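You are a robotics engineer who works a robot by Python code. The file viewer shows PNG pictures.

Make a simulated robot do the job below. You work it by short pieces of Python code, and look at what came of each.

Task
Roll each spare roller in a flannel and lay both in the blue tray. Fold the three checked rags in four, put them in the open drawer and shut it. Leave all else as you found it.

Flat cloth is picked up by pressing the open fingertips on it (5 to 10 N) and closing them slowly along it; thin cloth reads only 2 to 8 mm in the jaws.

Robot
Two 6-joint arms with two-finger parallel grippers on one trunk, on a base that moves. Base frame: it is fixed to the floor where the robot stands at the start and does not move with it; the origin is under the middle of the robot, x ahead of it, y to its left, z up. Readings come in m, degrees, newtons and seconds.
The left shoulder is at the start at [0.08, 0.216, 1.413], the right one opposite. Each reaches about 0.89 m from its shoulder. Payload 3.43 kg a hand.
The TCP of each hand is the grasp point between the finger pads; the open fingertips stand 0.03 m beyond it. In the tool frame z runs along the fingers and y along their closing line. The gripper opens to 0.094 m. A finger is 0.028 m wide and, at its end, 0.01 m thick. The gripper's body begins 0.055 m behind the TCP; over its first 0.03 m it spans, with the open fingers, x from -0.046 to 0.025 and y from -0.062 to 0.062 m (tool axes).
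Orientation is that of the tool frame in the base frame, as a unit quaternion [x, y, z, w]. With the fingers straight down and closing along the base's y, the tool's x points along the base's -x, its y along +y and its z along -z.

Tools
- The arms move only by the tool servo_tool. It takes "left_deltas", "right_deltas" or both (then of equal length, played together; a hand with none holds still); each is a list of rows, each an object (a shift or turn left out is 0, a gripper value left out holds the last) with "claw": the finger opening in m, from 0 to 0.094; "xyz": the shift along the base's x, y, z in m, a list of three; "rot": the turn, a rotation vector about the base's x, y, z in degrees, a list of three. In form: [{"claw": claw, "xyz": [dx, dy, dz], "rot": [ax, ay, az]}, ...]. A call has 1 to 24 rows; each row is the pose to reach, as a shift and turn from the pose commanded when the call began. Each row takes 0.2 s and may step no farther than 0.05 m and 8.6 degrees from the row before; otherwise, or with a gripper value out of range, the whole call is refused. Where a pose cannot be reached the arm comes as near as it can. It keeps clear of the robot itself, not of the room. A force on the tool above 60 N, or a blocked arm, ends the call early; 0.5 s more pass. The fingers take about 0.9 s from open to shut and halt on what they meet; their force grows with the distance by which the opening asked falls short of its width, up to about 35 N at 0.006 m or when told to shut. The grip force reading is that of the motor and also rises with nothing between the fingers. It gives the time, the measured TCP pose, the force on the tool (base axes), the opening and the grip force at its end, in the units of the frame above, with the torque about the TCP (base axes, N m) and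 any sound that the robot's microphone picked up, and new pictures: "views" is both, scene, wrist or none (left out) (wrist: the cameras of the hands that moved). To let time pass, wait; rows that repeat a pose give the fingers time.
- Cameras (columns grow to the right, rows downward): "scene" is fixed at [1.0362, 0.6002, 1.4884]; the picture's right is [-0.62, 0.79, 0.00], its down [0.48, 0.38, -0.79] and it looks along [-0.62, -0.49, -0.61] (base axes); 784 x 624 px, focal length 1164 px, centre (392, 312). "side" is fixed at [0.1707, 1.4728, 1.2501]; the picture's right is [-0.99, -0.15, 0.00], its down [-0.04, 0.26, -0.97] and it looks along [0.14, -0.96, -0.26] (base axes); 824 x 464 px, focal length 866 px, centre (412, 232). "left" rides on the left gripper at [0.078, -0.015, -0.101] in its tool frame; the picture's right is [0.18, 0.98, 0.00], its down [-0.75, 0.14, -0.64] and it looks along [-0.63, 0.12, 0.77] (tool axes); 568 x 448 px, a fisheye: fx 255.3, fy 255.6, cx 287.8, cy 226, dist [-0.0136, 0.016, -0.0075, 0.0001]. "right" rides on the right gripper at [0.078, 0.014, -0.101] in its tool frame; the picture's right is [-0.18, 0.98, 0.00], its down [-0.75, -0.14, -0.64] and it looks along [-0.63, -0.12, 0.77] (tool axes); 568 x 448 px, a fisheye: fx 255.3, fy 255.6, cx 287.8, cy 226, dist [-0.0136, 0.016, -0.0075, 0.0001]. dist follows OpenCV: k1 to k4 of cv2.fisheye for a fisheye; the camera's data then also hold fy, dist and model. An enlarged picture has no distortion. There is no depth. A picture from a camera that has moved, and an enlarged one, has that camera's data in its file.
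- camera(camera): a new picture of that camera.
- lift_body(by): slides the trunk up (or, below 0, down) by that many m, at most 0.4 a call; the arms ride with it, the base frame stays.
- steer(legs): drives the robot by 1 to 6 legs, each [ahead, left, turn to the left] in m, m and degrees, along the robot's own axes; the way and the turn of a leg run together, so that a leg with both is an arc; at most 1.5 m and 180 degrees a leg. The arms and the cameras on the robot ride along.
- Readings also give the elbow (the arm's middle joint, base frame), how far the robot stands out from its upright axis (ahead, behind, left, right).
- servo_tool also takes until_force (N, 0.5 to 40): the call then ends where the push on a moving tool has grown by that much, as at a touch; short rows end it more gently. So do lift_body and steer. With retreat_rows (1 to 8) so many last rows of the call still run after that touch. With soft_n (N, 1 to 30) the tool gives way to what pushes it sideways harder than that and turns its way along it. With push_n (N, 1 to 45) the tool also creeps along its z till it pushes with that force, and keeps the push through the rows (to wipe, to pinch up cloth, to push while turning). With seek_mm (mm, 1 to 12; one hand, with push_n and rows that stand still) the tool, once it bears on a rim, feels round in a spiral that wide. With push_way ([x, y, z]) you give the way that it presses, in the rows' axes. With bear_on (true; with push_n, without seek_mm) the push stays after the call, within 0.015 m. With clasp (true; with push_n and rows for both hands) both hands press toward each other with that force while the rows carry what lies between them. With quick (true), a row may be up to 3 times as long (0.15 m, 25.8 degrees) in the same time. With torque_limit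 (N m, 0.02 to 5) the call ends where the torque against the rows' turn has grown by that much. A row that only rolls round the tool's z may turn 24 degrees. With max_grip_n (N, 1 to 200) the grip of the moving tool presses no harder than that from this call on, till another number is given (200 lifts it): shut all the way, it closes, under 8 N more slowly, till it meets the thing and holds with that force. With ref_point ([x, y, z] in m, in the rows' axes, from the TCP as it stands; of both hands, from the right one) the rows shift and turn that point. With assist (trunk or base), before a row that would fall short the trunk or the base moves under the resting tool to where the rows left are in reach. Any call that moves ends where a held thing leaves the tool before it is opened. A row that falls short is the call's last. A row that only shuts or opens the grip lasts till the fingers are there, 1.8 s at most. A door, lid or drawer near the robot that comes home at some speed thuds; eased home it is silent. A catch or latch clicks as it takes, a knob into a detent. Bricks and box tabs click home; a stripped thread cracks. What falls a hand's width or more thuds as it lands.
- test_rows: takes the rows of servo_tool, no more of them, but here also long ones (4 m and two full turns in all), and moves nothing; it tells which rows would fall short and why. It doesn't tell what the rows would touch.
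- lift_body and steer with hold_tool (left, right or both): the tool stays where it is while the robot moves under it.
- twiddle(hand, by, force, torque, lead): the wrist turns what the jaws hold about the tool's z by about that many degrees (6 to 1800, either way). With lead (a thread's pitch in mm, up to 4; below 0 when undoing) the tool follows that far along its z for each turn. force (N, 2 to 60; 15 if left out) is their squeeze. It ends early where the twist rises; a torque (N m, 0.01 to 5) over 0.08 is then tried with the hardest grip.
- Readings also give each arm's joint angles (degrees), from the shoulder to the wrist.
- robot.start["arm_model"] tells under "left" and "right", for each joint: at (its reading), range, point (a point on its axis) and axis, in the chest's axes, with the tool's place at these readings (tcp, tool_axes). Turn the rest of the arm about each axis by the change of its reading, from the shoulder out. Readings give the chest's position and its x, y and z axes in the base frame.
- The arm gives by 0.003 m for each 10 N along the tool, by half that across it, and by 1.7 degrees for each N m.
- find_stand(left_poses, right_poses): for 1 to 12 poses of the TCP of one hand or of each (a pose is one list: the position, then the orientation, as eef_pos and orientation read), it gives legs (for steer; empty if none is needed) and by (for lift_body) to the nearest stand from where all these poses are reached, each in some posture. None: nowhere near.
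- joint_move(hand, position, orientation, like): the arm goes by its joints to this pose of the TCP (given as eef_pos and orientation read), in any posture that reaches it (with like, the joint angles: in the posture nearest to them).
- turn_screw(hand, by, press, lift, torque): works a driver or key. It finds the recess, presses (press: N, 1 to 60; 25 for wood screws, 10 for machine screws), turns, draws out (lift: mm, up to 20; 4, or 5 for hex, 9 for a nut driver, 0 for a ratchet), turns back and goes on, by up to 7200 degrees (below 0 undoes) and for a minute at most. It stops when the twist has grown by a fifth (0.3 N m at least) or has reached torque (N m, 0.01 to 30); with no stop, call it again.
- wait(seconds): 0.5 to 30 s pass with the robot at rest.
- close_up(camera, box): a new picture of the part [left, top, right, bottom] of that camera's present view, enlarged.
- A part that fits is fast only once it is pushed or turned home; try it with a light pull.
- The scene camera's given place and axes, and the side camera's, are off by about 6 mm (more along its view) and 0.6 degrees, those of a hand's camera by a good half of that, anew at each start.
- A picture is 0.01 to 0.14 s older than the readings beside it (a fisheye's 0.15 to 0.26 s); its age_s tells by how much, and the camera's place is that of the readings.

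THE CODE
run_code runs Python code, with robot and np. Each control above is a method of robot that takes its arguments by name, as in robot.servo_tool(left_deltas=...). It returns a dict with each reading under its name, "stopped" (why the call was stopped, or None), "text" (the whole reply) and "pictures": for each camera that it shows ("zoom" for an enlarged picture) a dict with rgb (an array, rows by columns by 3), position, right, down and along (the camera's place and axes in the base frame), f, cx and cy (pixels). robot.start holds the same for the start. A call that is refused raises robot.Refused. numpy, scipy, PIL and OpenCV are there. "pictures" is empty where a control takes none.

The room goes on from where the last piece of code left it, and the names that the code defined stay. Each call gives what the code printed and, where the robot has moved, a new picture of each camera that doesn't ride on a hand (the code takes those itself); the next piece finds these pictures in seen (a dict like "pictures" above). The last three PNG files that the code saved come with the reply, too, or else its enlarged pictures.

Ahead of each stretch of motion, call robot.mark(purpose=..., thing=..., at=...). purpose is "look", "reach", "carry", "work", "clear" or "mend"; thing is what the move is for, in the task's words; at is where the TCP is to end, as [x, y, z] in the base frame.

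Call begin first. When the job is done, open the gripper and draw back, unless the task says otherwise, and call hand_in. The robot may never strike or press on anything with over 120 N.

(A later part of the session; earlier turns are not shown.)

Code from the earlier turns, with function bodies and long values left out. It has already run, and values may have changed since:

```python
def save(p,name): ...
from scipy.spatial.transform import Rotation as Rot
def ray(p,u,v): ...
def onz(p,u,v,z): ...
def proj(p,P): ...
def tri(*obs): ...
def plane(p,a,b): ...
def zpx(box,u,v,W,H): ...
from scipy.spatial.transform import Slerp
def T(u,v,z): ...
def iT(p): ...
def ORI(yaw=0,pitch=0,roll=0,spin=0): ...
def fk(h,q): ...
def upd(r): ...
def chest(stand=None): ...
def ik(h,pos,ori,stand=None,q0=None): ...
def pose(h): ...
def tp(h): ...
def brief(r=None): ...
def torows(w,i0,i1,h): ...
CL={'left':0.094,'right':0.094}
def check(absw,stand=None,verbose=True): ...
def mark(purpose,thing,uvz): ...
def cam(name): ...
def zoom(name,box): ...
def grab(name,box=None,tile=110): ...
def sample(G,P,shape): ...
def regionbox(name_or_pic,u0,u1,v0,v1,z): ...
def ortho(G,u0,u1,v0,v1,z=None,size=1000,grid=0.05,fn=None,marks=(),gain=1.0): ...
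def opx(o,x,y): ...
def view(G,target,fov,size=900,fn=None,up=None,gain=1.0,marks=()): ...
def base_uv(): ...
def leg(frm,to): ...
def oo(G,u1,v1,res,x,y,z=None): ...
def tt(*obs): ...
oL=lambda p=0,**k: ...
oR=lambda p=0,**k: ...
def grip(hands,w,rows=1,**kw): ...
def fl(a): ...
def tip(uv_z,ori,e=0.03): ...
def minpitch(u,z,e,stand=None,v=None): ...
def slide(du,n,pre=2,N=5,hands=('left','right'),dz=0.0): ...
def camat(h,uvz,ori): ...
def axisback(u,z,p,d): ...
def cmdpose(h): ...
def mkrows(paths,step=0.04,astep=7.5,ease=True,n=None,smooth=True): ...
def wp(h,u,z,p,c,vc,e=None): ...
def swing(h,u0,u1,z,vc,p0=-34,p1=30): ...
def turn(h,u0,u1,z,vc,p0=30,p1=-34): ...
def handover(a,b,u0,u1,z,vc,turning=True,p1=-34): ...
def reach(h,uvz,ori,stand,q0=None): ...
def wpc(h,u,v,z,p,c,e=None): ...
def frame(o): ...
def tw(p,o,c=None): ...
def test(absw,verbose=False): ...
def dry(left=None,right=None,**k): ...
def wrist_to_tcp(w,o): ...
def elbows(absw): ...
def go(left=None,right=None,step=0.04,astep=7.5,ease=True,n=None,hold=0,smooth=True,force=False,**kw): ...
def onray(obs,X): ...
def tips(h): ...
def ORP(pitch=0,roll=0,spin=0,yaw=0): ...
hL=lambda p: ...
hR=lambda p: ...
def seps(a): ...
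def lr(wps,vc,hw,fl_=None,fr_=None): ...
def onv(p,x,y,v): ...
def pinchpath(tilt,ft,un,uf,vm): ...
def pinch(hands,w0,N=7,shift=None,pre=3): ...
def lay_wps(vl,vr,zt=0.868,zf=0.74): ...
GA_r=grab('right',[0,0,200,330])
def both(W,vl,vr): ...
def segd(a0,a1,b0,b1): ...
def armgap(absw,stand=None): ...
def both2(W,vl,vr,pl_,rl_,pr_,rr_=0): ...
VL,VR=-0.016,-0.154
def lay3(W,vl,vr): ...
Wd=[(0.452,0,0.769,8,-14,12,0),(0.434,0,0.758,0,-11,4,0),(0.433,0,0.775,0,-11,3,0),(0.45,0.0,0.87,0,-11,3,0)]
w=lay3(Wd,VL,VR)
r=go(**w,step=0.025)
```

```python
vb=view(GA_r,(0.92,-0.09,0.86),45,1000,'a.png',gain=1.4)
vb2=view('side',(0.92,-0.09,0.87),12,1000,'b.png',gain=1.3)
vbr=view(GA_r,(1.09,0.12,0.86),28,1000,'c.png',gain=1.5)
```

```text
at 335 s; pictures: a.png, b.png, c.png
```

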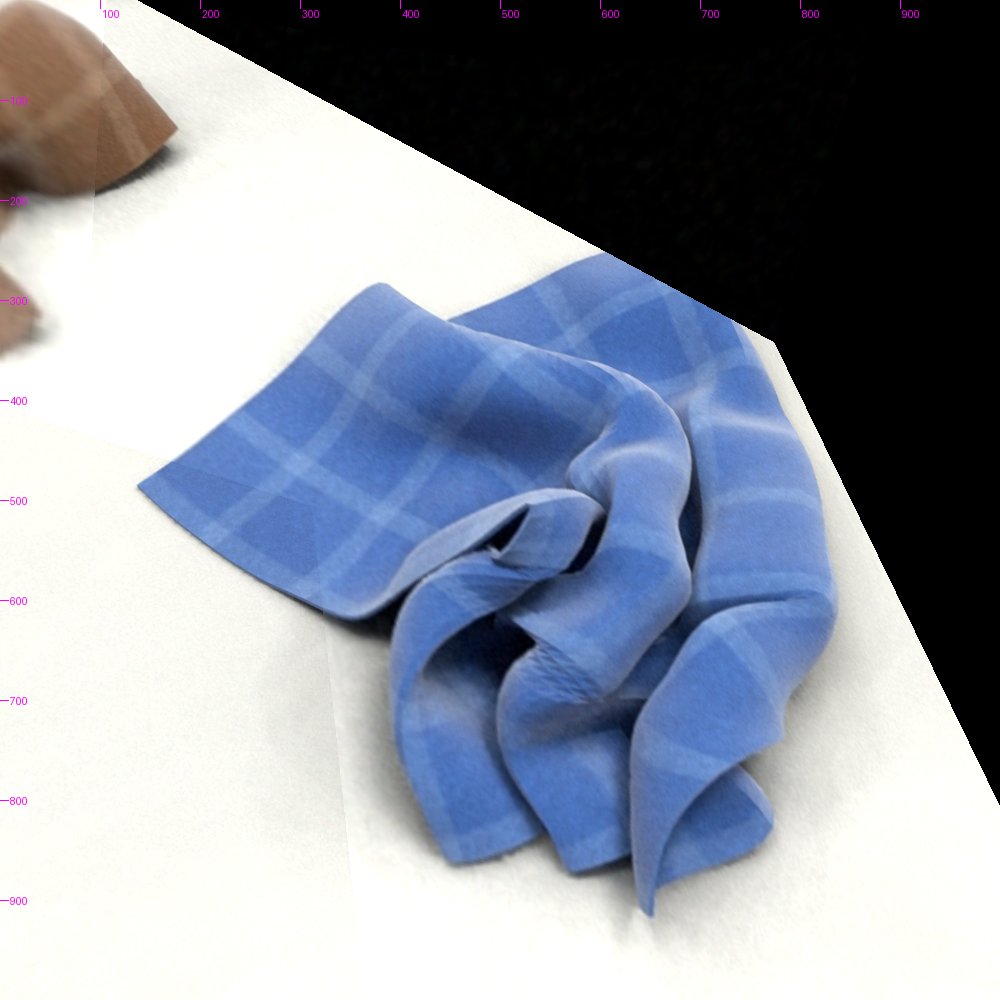

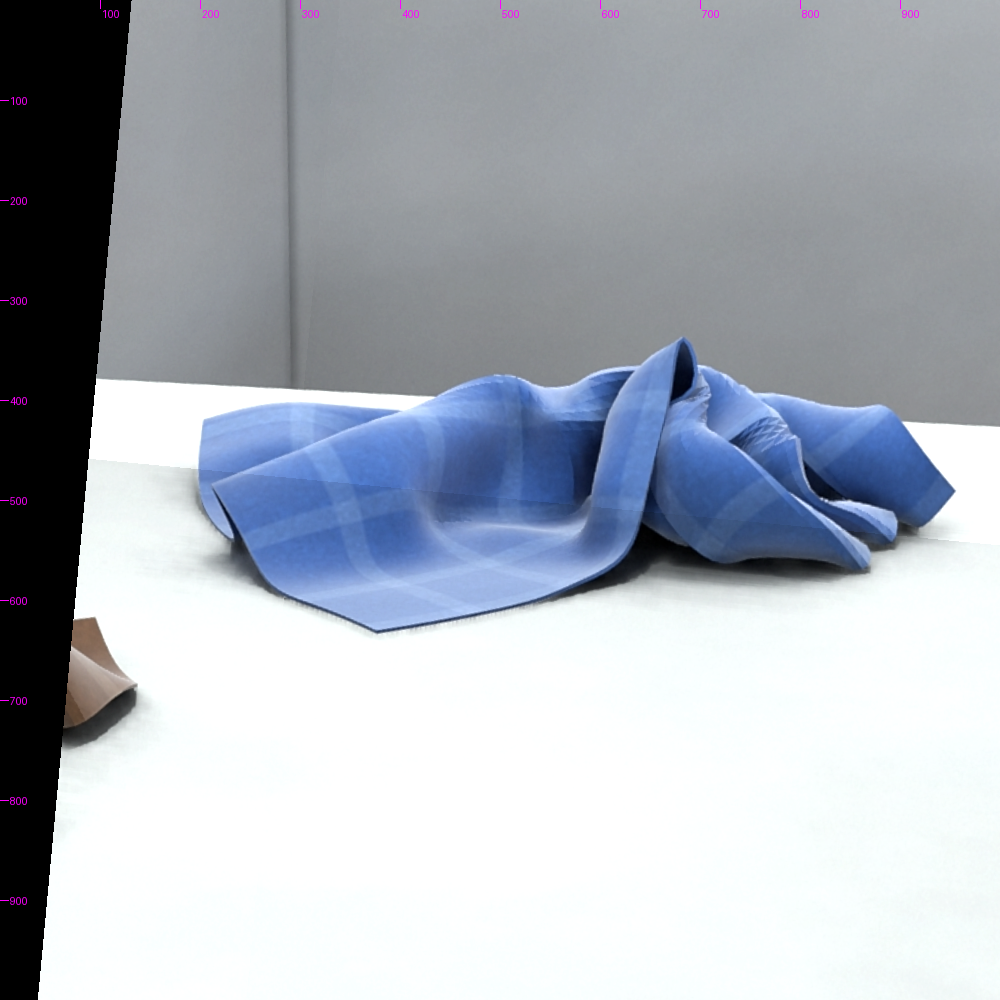

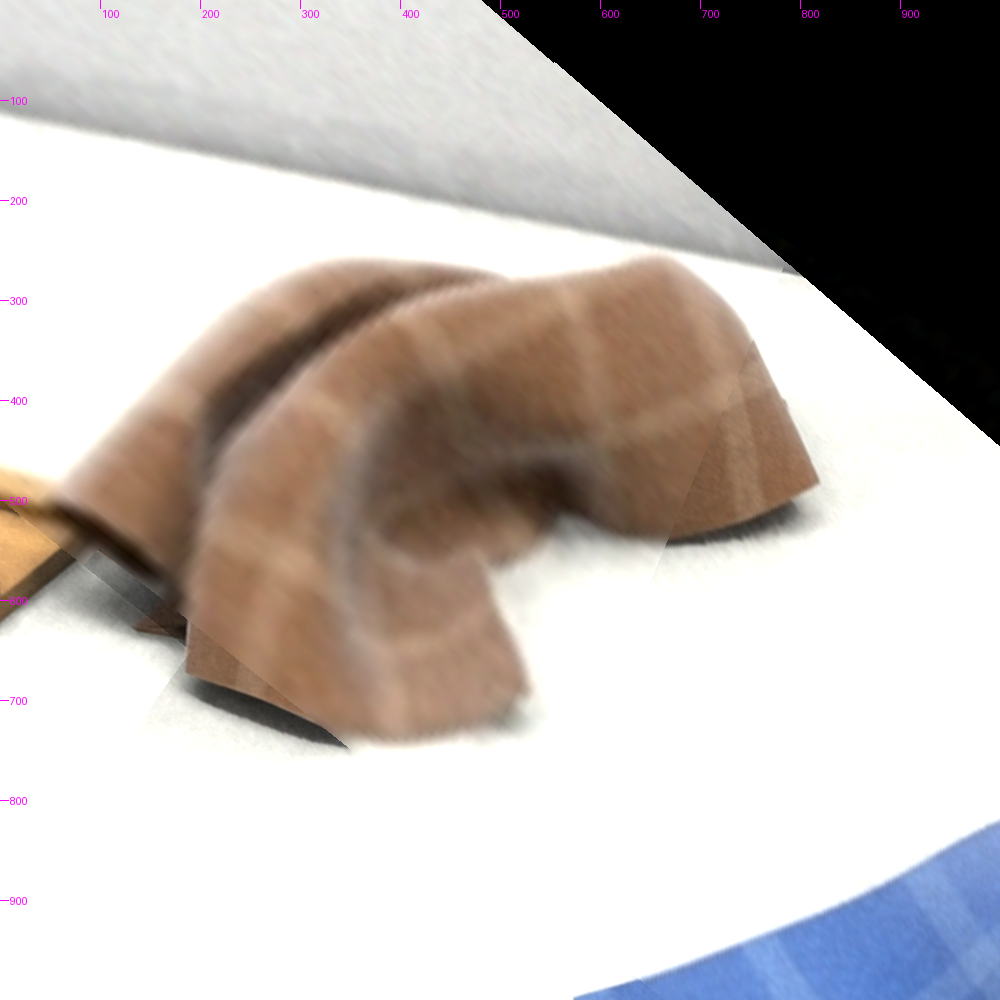

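```python
v1=view('right',(0.86,-0.10,0.865),28,1000,'a.png',gain=1.4)
v2=view('left',(0.86,-0.10,0.865),28,1000,'b.png',gain=1.2)
v3=view('scene',(0.83,-0.12,0.865),10,800,'c.png',gain=1.3)
for k,(x,y) in dict(A=(140,487),B=(455,862),C=(575,873),D=(652,915),E=(772,825)).items(): print(k,iT(onz(vb,x,y,0.852)))
```

```text
A [0.9359 0.0285 0.852 ]
B [ 0.8029 -0.0751  0.852 ]
C [ 0.7991 -0.106   0.852 ]
D [ 0.7875 -0.1247  0.852 ]
E [ 0.8109 -0.1592  0.852 ]
at 335 s; pictures: a.png, b.png, c.png
```

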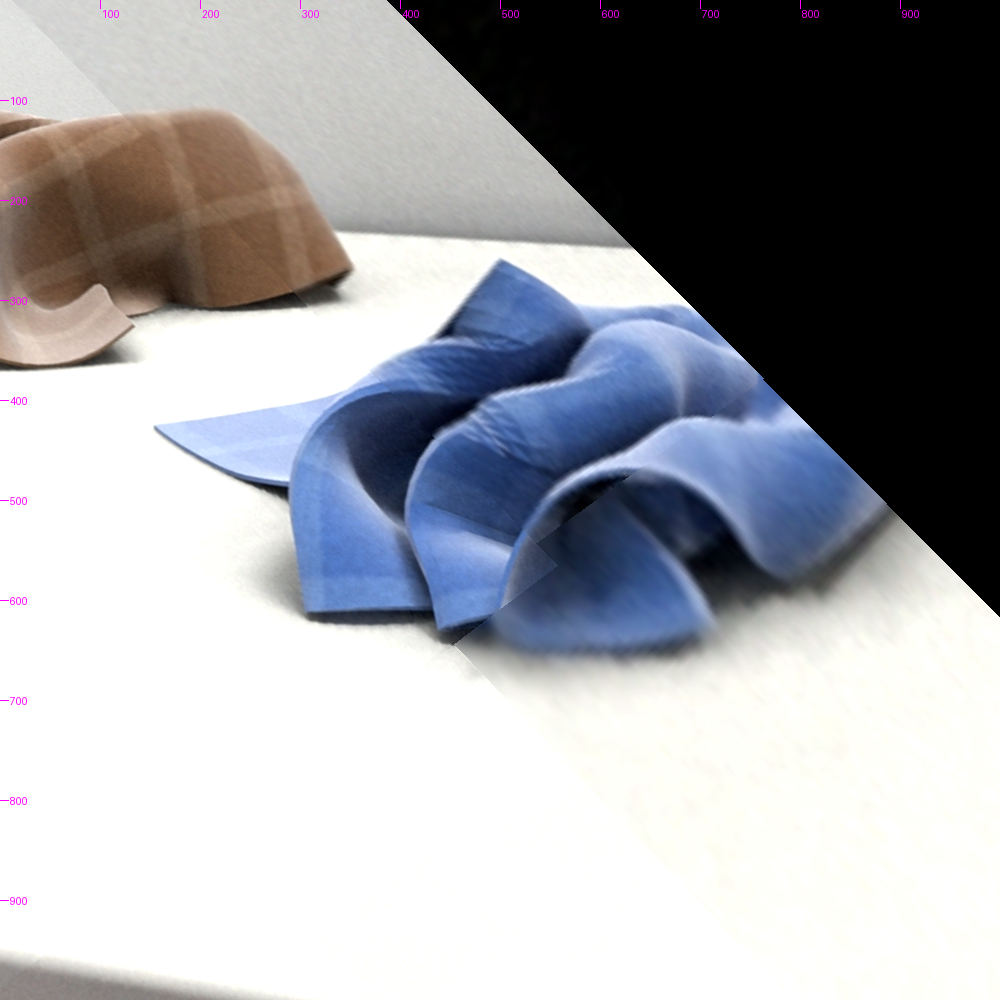

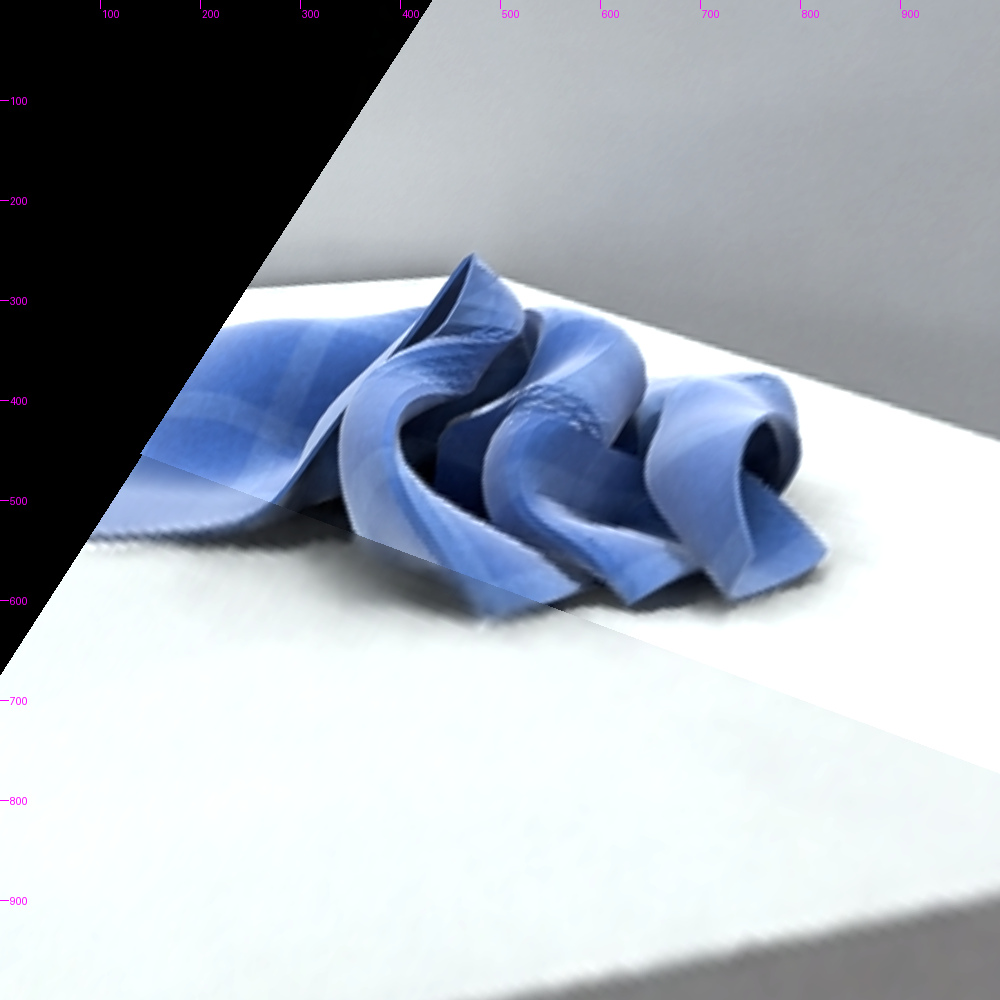

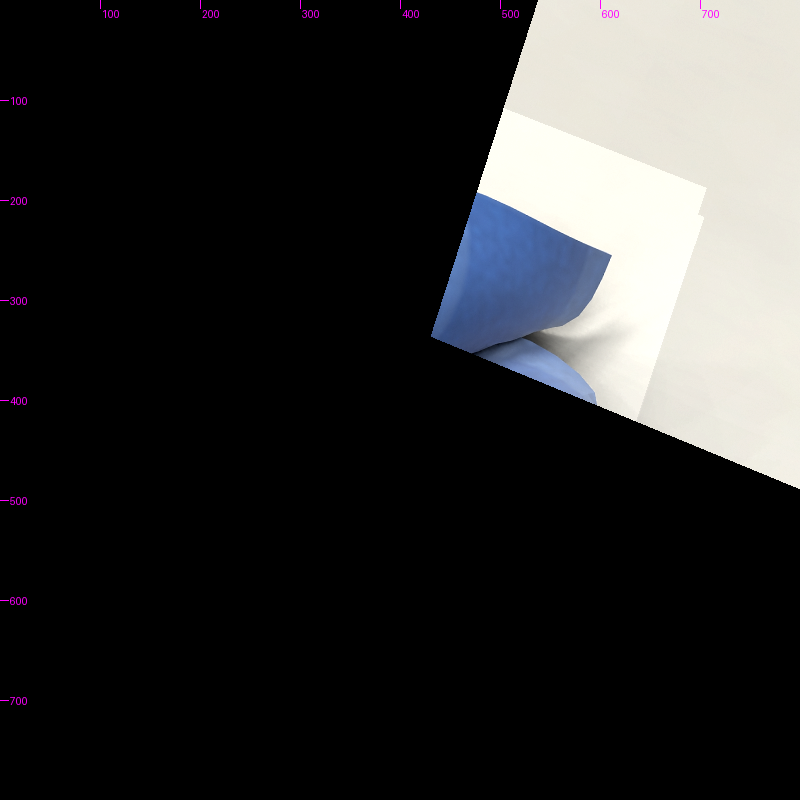

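```python
print('B',tt((vb,455,862),(v1,308,612),(vb2,871,570)))
print('A',tt((vb,140,487),(v1,154,427),(vb2,377,631)))
print('peak',tt((vb,528,505),(v1,500,260),(v2,473,255)))
oo=ortho(GA_r,0.76,1.04,-0.20,0.08,z=0.852,fn='a.png',grid=0.02,gain=1.4)
# B-side edge: intersect rays of the side view's lower silhouette with the right view's edge curve
for sp in [(800,565),(760,562),(720,562),(690,548)]:
    o,d=ray(vb2,*sp);best=None
    curve=np.array([(455,862),(430,820),(412,780),(398,740),(393,700),(393,650),(405,605)],float)
    for t in np.linspace(0,len(curve)-1,200):
        i=min(int(t),len(curve)-2);p=curve[i]+(curve[i+1]-curve[i])*(t-i);X,e=tt((vb2,*sp),(vb,*p))
        if best is None or np.max(e)<best[1]: best=(X,np.max(e))
    print('low',sp,best)
for sp in [(850,545),(820,520),(780,485),(740,452),(705,425)]:
    best=None
    for t in np.linspace(0,len(curve)-1,200):
        i=min(int(t),len(curve)-2);p=curve[i]+(curve[i+1]-curve[i])*(t-i);X,e=tt((vb2,*sp),(vb,*p))
        if best is None or np.max(e)<best[1]: best=(X,np.max(e))
    print('up',sp,best)
for stand in [(0.408,0.452,1.3745,-71),(0.41,0.45,1.3745,-55),(0.41,0.45,1.3745,-45)]:
    print(stand,ik('left',T(0.93,0.01,0.882),ORP(0,0,-131),stand),[ik('right',T(*tip((0.82,-0.08,0.852),ORP(p,0,0))),ORP(p,0,0),stand) for p in(0,20)])
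```

```text
B (array([ 0.7979, -0.0762,  0.8574]), array([0.0025, 0.0014, 0.0019]))
A (array([0.9311, 0.0259, 0.8564]), array([0.001 , 0.0012, 0.0007]))
peak (array([ 0.8663, -0.0965,  0.9214]), array([0.0014, 0.0017, 0.0016]))
low (800, 565) (array([ 0.817 , -0.0661,  0.8608]), np.float64(0.0))
low (760, 562) (array([ 0.8291, -0.0615,  0.8622]), np.float64(0.0))
low (720, 562) (array([ 0.8414, -0.059 ,  0.8621]), np.float64(0.0))
low (690, 548) (array([ 0.8509, -0.0585,  0.8662]), np.float64(0.0001))
up (850, 545) (array([ 0.8022, -0.0723,  0.8666]), np.float64(0.0001))
up (820, 520) (array([ 0.811 , -0.0663,  0.8758]), np.float64(0.0))
up (780, 485) (array([ 0.823 , -0.0615,  0.8876]), np.float64(0.0))
up (740, 452) (array([ 0.8357, -0.061 ,  0.8976]), np.float64(0.0001))
up (705, 425) (array([ 0.8475, -0.0642,  0.9048]), np.float64(0.0002))
(0.408, 0.452, 1.3745, -71) (array([ 14.8,  28.6,   0. ,  70.3,  -0. , -98.9, -74.8]), 0.0) [(array([-37.8,  60.3,   0. ,  12.5,   0. , -60.3, -33.2]), 53.9), (array([-34.1,  58.2,   0. ,  12.5,  14.3, -51.6, -43.5]), 17.4)]
(0.41, 0.45, 1.3745, -55) (array([ -4.1,  40.3,   0. ,  50. ,  -0. , -90.3, -71.9]), 0.0) [(array([-22.8,  59.6,   0. ,  12.5,   0. , -69.2, -32.2]), 11.7), (array([-18.5,  38.9,   0. ,  50.1,  12.3, -73. , -38.5]), 0.0)]
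(0.41, 0.45, 1.3745, -45) (array([-14.9,  56.9,   0. ,  17.6,  -0. , -74.5, -71.1]), 0.0) [(array([-12.6,  45.8,   0. ,  39.7,   0. , -85.5, -32.4]), 0.0), (array([ -8. ,  30.1,   0. ,  65.3,  12.1, -79.5, -37.6]), 0.0)]
at 335 s; pictures: a.png
```

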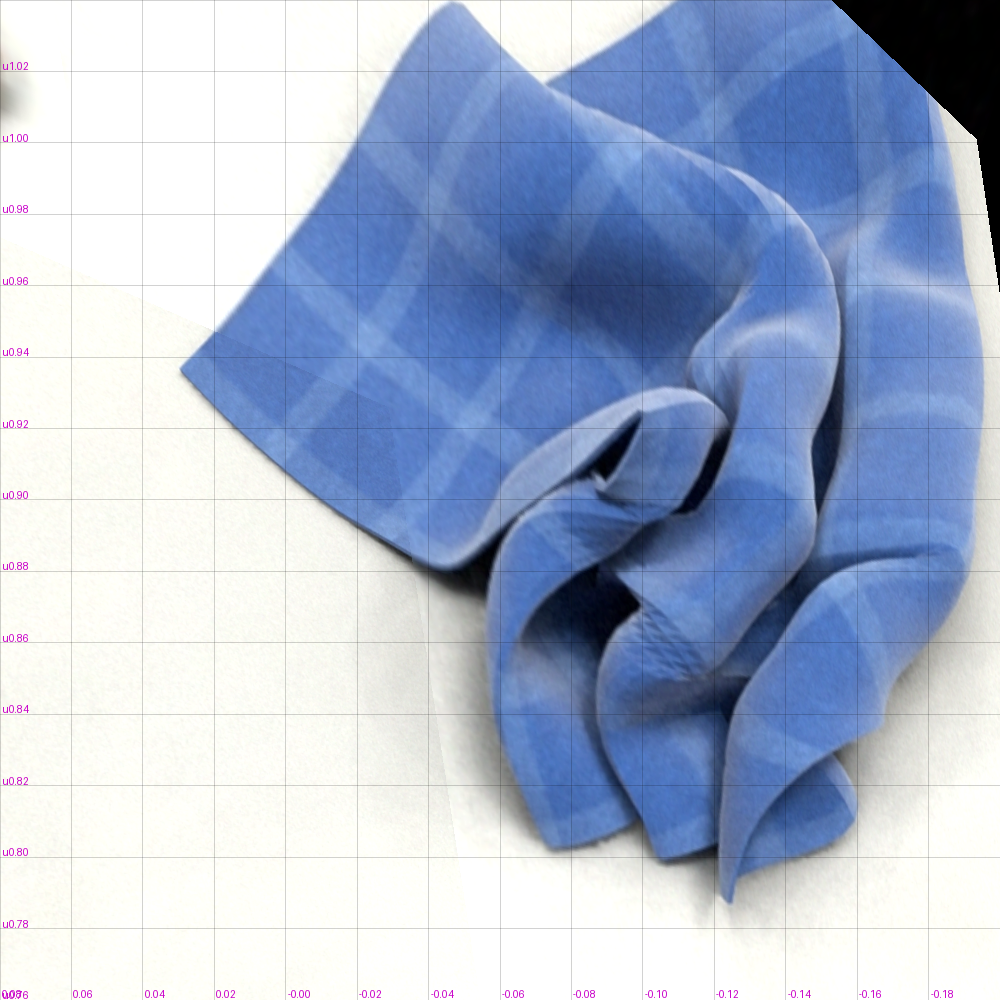

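```python
mark('work','red checked rag',(0.563,-0.091,0.775))
dA=np.array([0.76,-0.65,0]);eA=np.array([-0.65,-0.76,0])
oAq=ORP(0,0,-130.5)
print(frame(oAq))
pl=[tw((0.58,0.06,0.925),ORI(pitch=8,roll=-14,spin=-100),0.032),tw((0.76,0.07,0.935),ORI(pitch=8,roll=-12,spin=-118),0.032),tw((0.915,0.025,0.905),oAq,0.032)]
pr=[tw((0.47,-0.14,0.865),ORP(3,0,68),0.042),tw((0.535,-0.105,0.825),ORP(0,0,22),0.042),tw((0.563,-0.091,0.772),ORP(0,0,0),0.042)]
a=mkrows({'left':pl,'right':pr});print(armgap(a))
r=go(left=pl,right=pr);brief(r)
oB=ortho('right',0.46,0.66,-0.19,0.01,z=0.74,fn='a.png',grid=0.02,gain=1.3,size=800)
oA=ortho('left',0.84,1.0,-0.08,0.08,z=0.851,fn='b.png',grid=0.02,gain=1.2,size=800)
vL=view('left',(0.83,-0.075,0.875),35,900,'c.png',gain=1.3)
```

```text
(array([ 0.,  0., -1.]), array([ 0.7604, -0.6494,  0.    ]))
[0.087, 0.102, 0.131, 0.16, 0.185, 0.206, 0.223, 0.237, 0.249, 0.26, 0.272, 0.285, 0.3, 0.317, 0.334, 0.357, 0.371]
left uvz [0.9146 0.0243 0.935 ] z [-0.   -0.01 -1.  ] y [ 0.76 -0.65  0.  ] open 0.0304 grip 0.1 F [-1.6  0.1 -1.4] q [14.6, 25.9, 0.0, 84.4, 0.2, -110.0, -73.8]
right uvz [ 0.5629 -0.0913  0.802 ] z [-0.01  0.   -1.  ] y [-0.  1.  0.] open 0.0415 grip 0.0 F [ 1.2  0.7 -2.1] q [-21.3, 28.3, 0.0, 56.4, -0.2, -84.9, -49.7]
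chest [0.4059 0.4487 1.3745] head -54.8 t 338.9
  > left joints allow a turn about the tool's z of: [90.0, -240.0]
  > right joints allow a turn about the tool's z of: [220.0, -120.0]
at 339 s; pictures: scene, side, a.png, b.png, c.png
```

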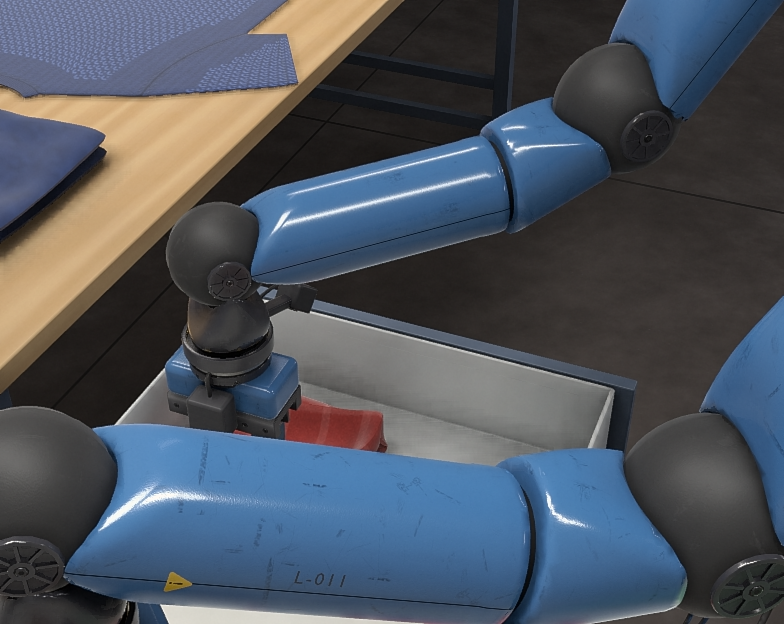

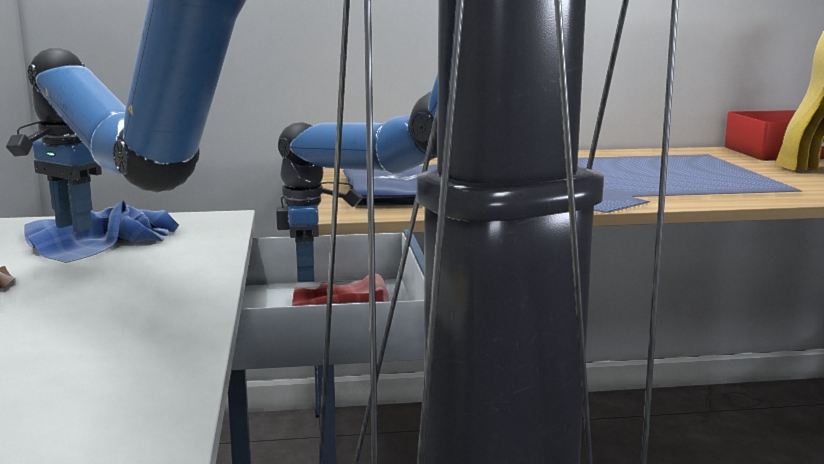

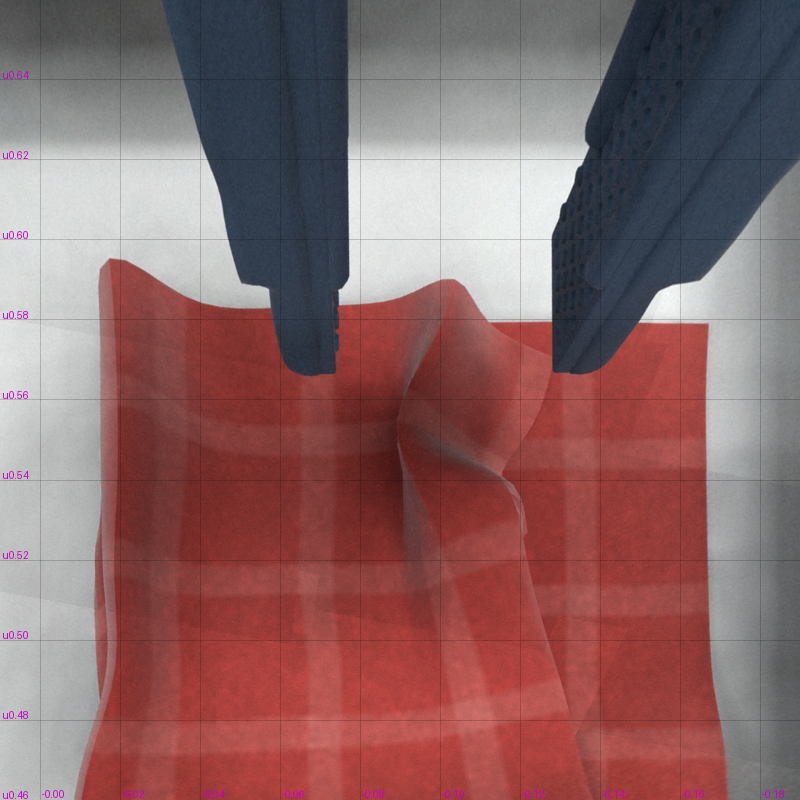

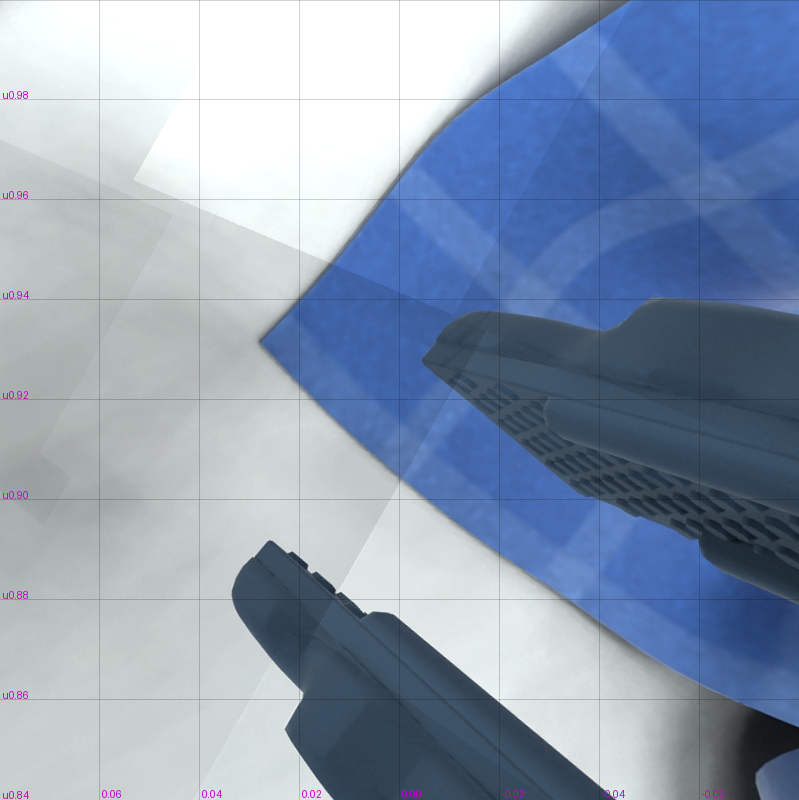

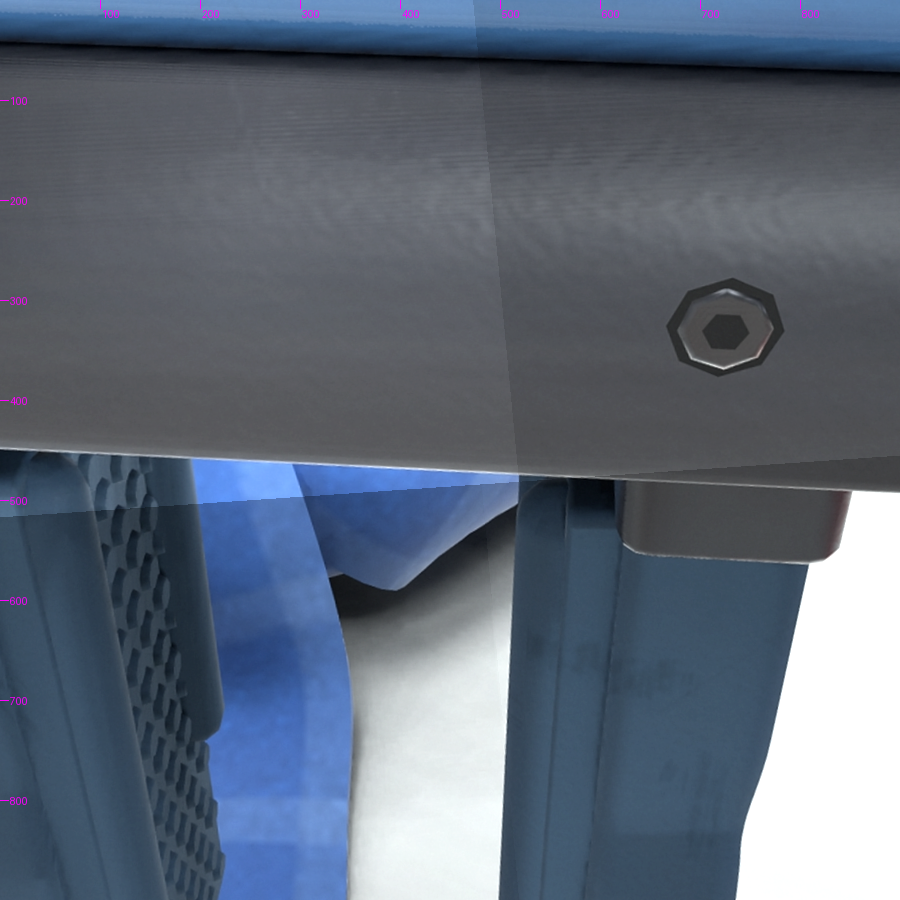

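```python
r=go(right=[tw((0.562,-0.090,0.7415),ORP(0,0,0),0.042)],n=3)
rows=[{'xyz':[0,0,-0.002]},{'xyz':[0,0,-0.004]},{'xyz':[0,0,-0.004]}]
prev=0.042
for w_ in (0.049,0.056,0.063,0.069,0.069,0.069):
    rows.append({'claw':w_,'xyz':fl(T(0,-(prev-0.042)/2,-0.004))});prev=w_
r=upd(robot.servo_tool(right_deltas=rows,push_n=4));CL['right']=0.069;brief(r)
mark('clear','red checked rag',(0.58,-0.09,0.90))
r=go(right=[tw((0.562,-0.1035,0.765),ORP(0,0,0)),tw((0.565,-0.09,0.83),ORP(3,0,0))],n=4);brief(r)
oB=ortho('right',0.38,0.62,-0.21,0.03,z=0.74,fn='a.png',grid=0.02,gain=1.3,size=800)
```

```text
left uvz [0.9145 0.025  0.9352] z [ 0.   -0.01 -1.  ] y [ 0.76 -0.65  0.01] open 0.0304 grip 0.1 F [-1.5  0.  -1.5] q [14.6, 25.9, 0.0, 84.4, 0.2, -110.0, -73.8]
right uvz [ 0.5631 -0.1029  0.759 ] z [ 0. -0. -1.] y [ 0.01  1.   -0.  ] open 0.069 grip 0.0 F [ 1.8 -0.3  1.7] q [-20.4, 34.2, 0.0, 38.2, 0.0, -72.2, -50.1]
chest [0.4056 0.4493 1.3744] head -54.8 t 342.4
  > right joints allow a turn about the tool's z of: [220.0, -120.0]
left uvz [0.9145 0.0246 0.9352] z [ 0.   -0.01 -1.  ] y [ 0.76 -0.65  0.01] open 0.0304 grip 0.0 F [-1.5  0.  -1.4] q [14.6, 25.9, 0.0, 84.4, 0.2, -110.0, -73.8]
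right uvz [ 0.5623 -0.0901  0.8581] z [ 0.05  0.   -1.  ] y [-0.  1.  0.] open 0.0693 grip 0.1 F [ 0.2 -0.6 -1.6] q [-20.4, 25.5, 0.0, 71.1, 2.3, -94.7, -50.4]
chest [0.4057 0.4488 1.3745] head -54.8 t 343.7
  > right joints allow a turn about the tool's z of: [220.0, -120.0]
at 344 s; pictures: scene, side, a.png
```

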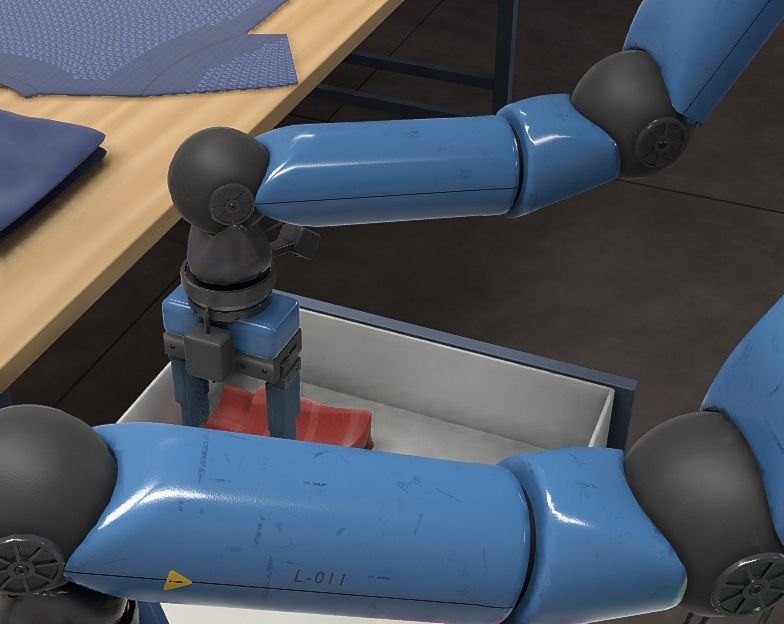

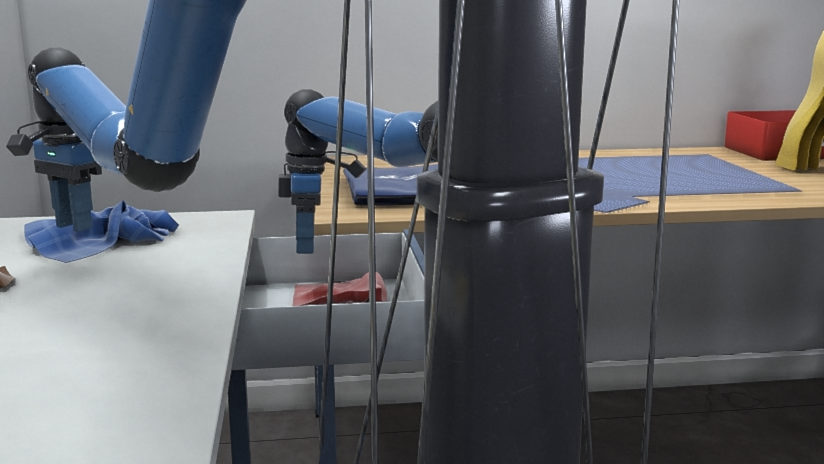

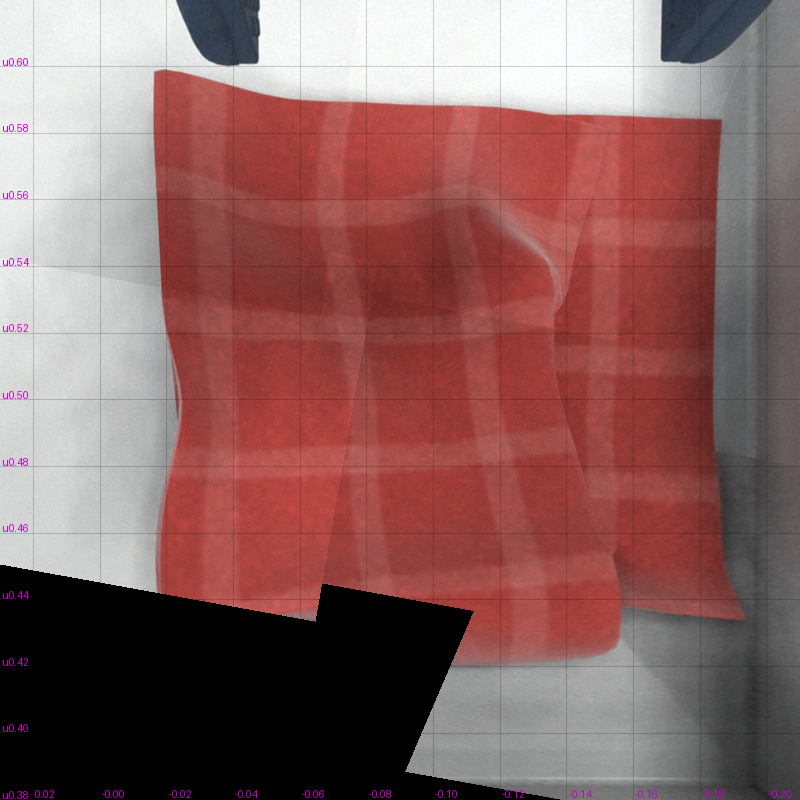

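```python
def ori_fx(f,x):
    f=np.array(f,float);f/=np.linalg.norm(f);x=np.array(x,float);x-=f*(x@f);x/=np.linalg.norm(x);y=np.cross(f,x)
    return Rot.from_matrix(np.stack([T(*x),T(*y),T(*f)],1))
fB=np.array([0.2,-0.78,-0.59]);fB/=np.linalg.norm(fB);oBq=ori_fx(fB,[-0.62,-0.3,-0.72])
PB=np.array([0.818,-0.078,0.874])
mark('reach','blue checked rag',tip(PB,oBq))
o0=ORP(3,0,0);sl=Slerp([0,1],Rot.concatenate([o0,oBq]))
pr=[tw((0.60,-0.075,0.905),sl(0.2),0.024),tw((0.71,-0.045,0.925),sl(0.65),0.024),tw(PB-0.05*fB,oBq,0.024)]
pl=[(None,None,None)]*3
a=mkrows({'left':pl,'right':pr});print(armgap(a))
r=go(right=pr);brief(r)
vR=view('right',(0.815,-0.07,0.872),55,1000,'a.png',gain=1.3)
vS=view('side',(0.83,-0.06,0.88),6,800,'b.png',gain=1.3)
```

```text
[0.37, 0.359, 0.338, 0.314, 0.282, 0.244, 0.203, 0.162, 0.123, 0.089, 0.081]
right rows 10 maxerr 0.0 bad [] qmin [-54.4  20.7   0.   50.1 -51.  -99.9 -50.4] qmax [-20.3  35.7   0.   91.4   2.4 -62.9  20.5] maxdq 13.8
right elbow radius [0.298, 0.291, 0.281, 0.27, 0.255, 0.242, 0.231, 0.222, 0.217, 0.217, 0.221]
Traceback (most recent call last):
  File "code121", line 12, in <module>
    r=go(right=pr);brief(r)
  File "code64", line 8, in go
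    check(absw);elbows(absw);raise RuntimeError(t['text'])
                             ^^^^^^^^^^^^^^^^^^^^^^^^^^^^^
RuntimeError: right hand would fall short: row 10 (row 10: the arm would meet the other arm; short by 0.019 m and 3.0 degrees; the last pose is in reach with the trunk moved by -0.1 m; with assist the robot looks for a place from which the rows are in reach)
at 344 s; pictures: scene, side
```

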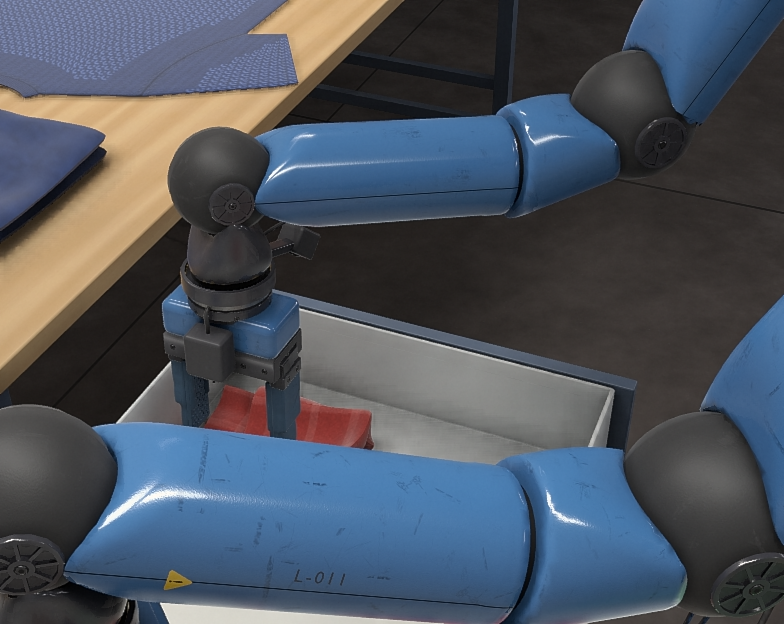

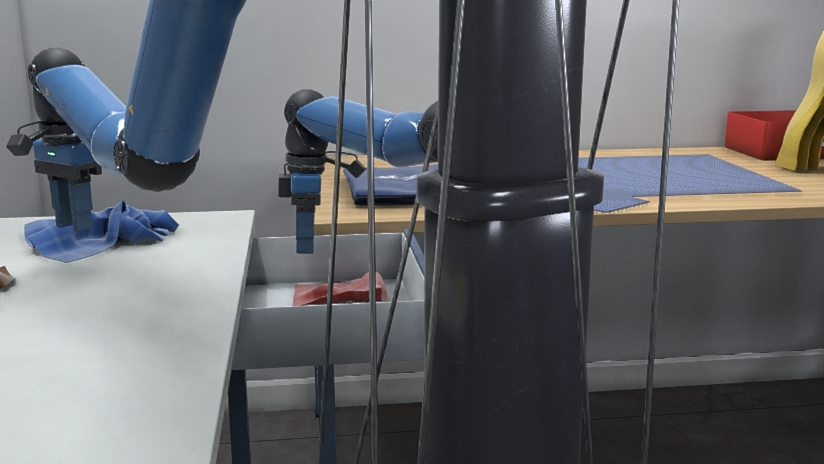

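```python
fB=np.array([0.38,-0.70,-0.60]);fB/=np.linalg.norm(fB);oBq=ori_fx(fB,[-0.62,-0.3,-0.72]);print(frame(oBq))
sl=Slerp([0,1],Rot.concatenate([o0,oBq]))
pr=[tw((0.60,-0.075,0.905),sl(0.2),0.024),tw((0.71,-0.045,0.925),sl(0.65),0.024),tw(PB-0.05*fB,oBq,0.024)]
a=mkrows({'left':pl,'right':pr});print(armgap(a))
r=go(right=pr);brief(r)
vR=view('right',(0.815,-0.07,0.872),55,1000,'a.png',gain=1.3)
vS=view('side',(0.83,-0.06,0.88),6,800,'b.png',gain=1.3)
```

```text
(array([ 0.3811, -0.702 , -0.6017]), array([ 0.3573,  0.712 , -0.6044]))
[0.37, 0.361, 0.34, 0.316, 0.283, 0.243, 0.206, 0.17, 0.138, 0.126]
left uvz [0.9149 0.0245 0.9349] z [-0.   -0.01 -1.  ] y [ 0.76 -0.65  0.  ] open 0.0304 grip 0.0 F [-1.6 -0.1 -1.1] q [14.6, 25.9, 0.0, 84.4, 0.2, -110.0, -73.8]
right uvz [ 0.7884 -0.0219  0.9227] z [ 0.38 -0.7  -0.61] y [ 0.36  0.72 -0.6 ] open 0.0241 grip 0.1 F [ 0.  -0.3 -0.9] q [-50.2, 26.6, 0.0, 66.6, -38.9, -55.2, 3.2]
chest [0.4063 0.4486 1.3745] head -54.8 t 345.9
  > right joints allow a turn about the tool's z of: [160.0, -170.0]
at 346 s; pictures: scene, side, a.png, b.png
```

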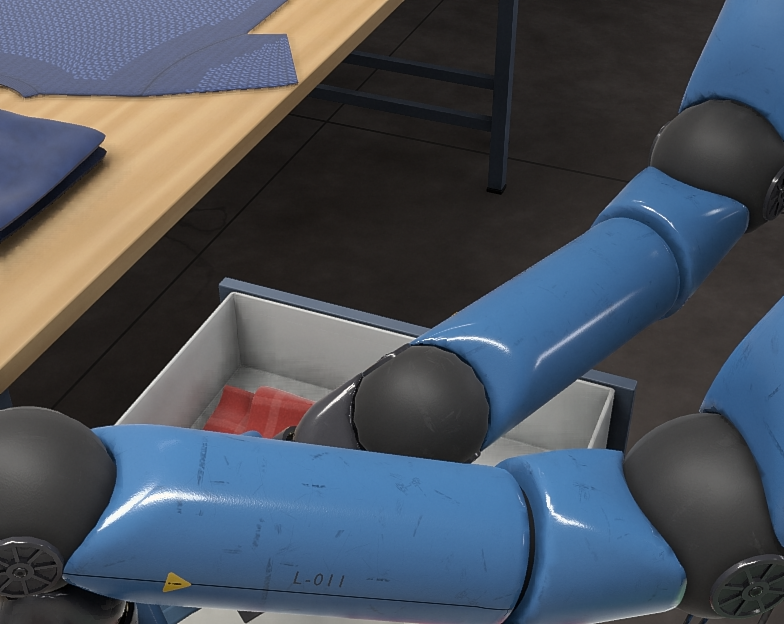

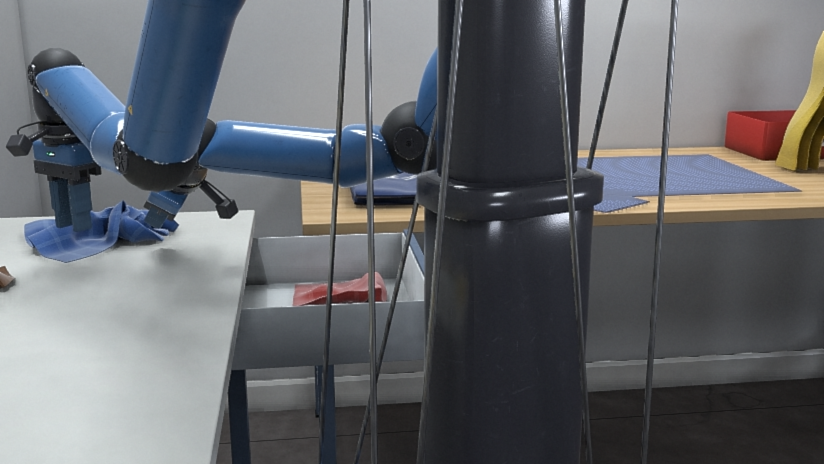

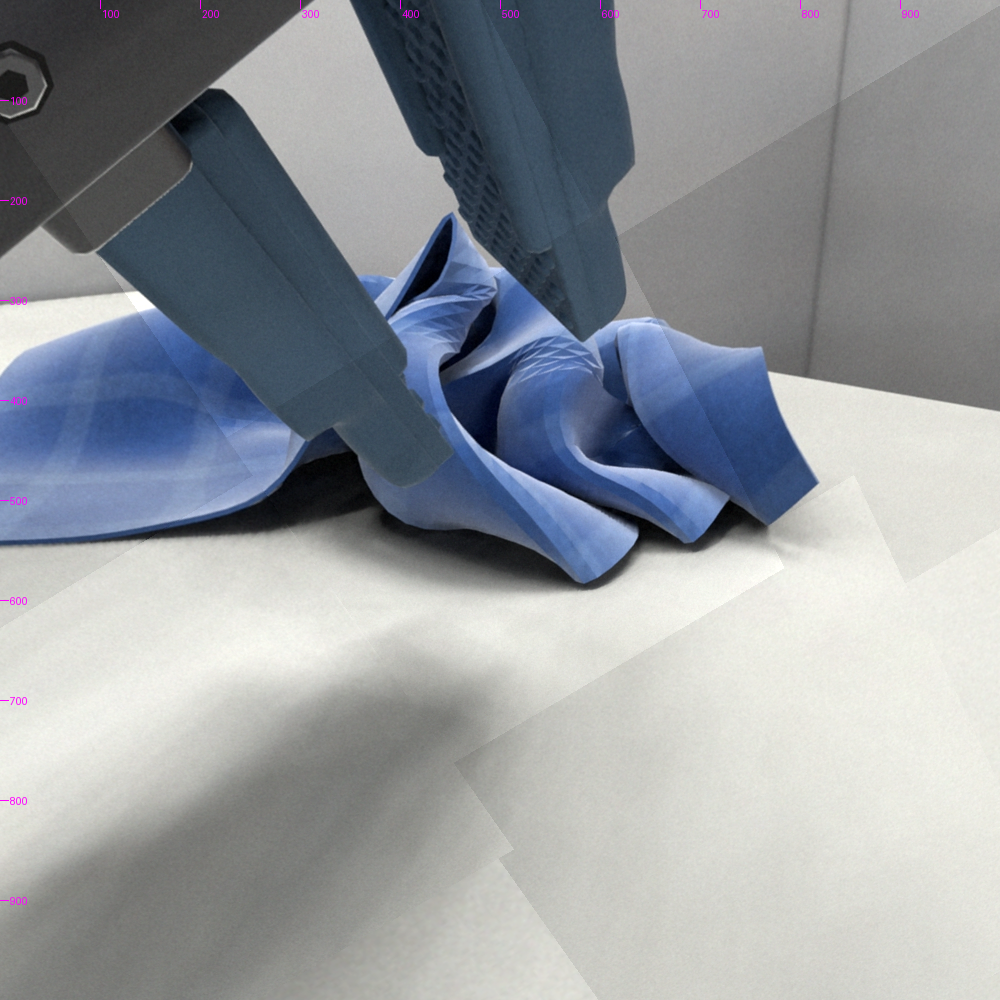

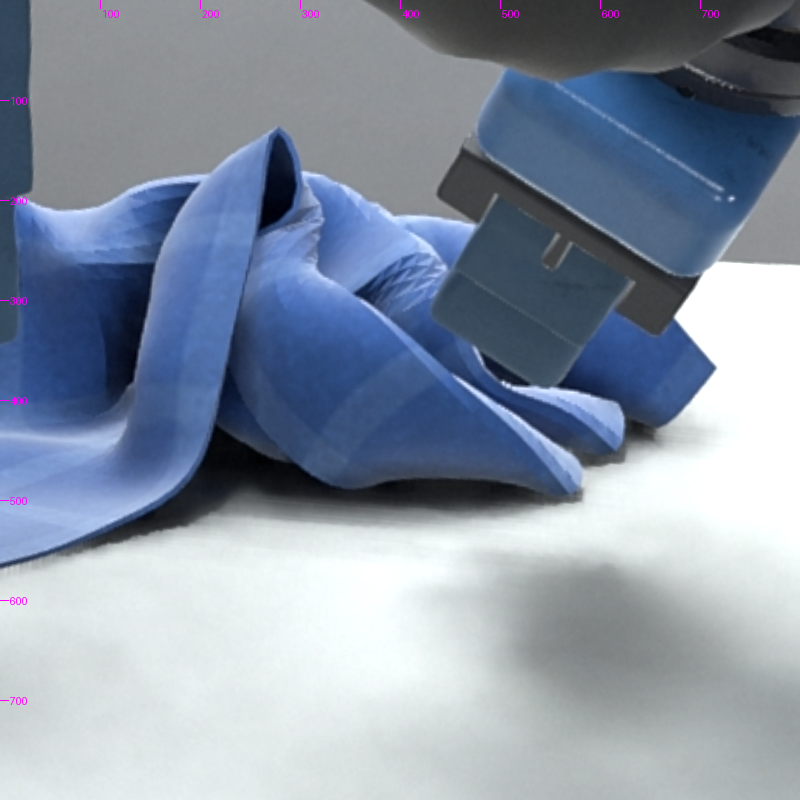

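```python
Bp=iT(onz(vR,585,582,0.853));print(Bp)
z1=view('right',Bp+[0.012,0,0.012],17,1000,'a.png',gain=1.3)
z2=view('right',(0.85,-0.08,0.90),20,1000,'b.png',gain=1.4)
z3=view('left',(0.85,-0.07,0.87),20,700,'c.png',gain=1.4)
```

```text
[ 0.8046 -0.0844  0.853 ]
at 346 s; pictures: a.png, b.png, c.png
```

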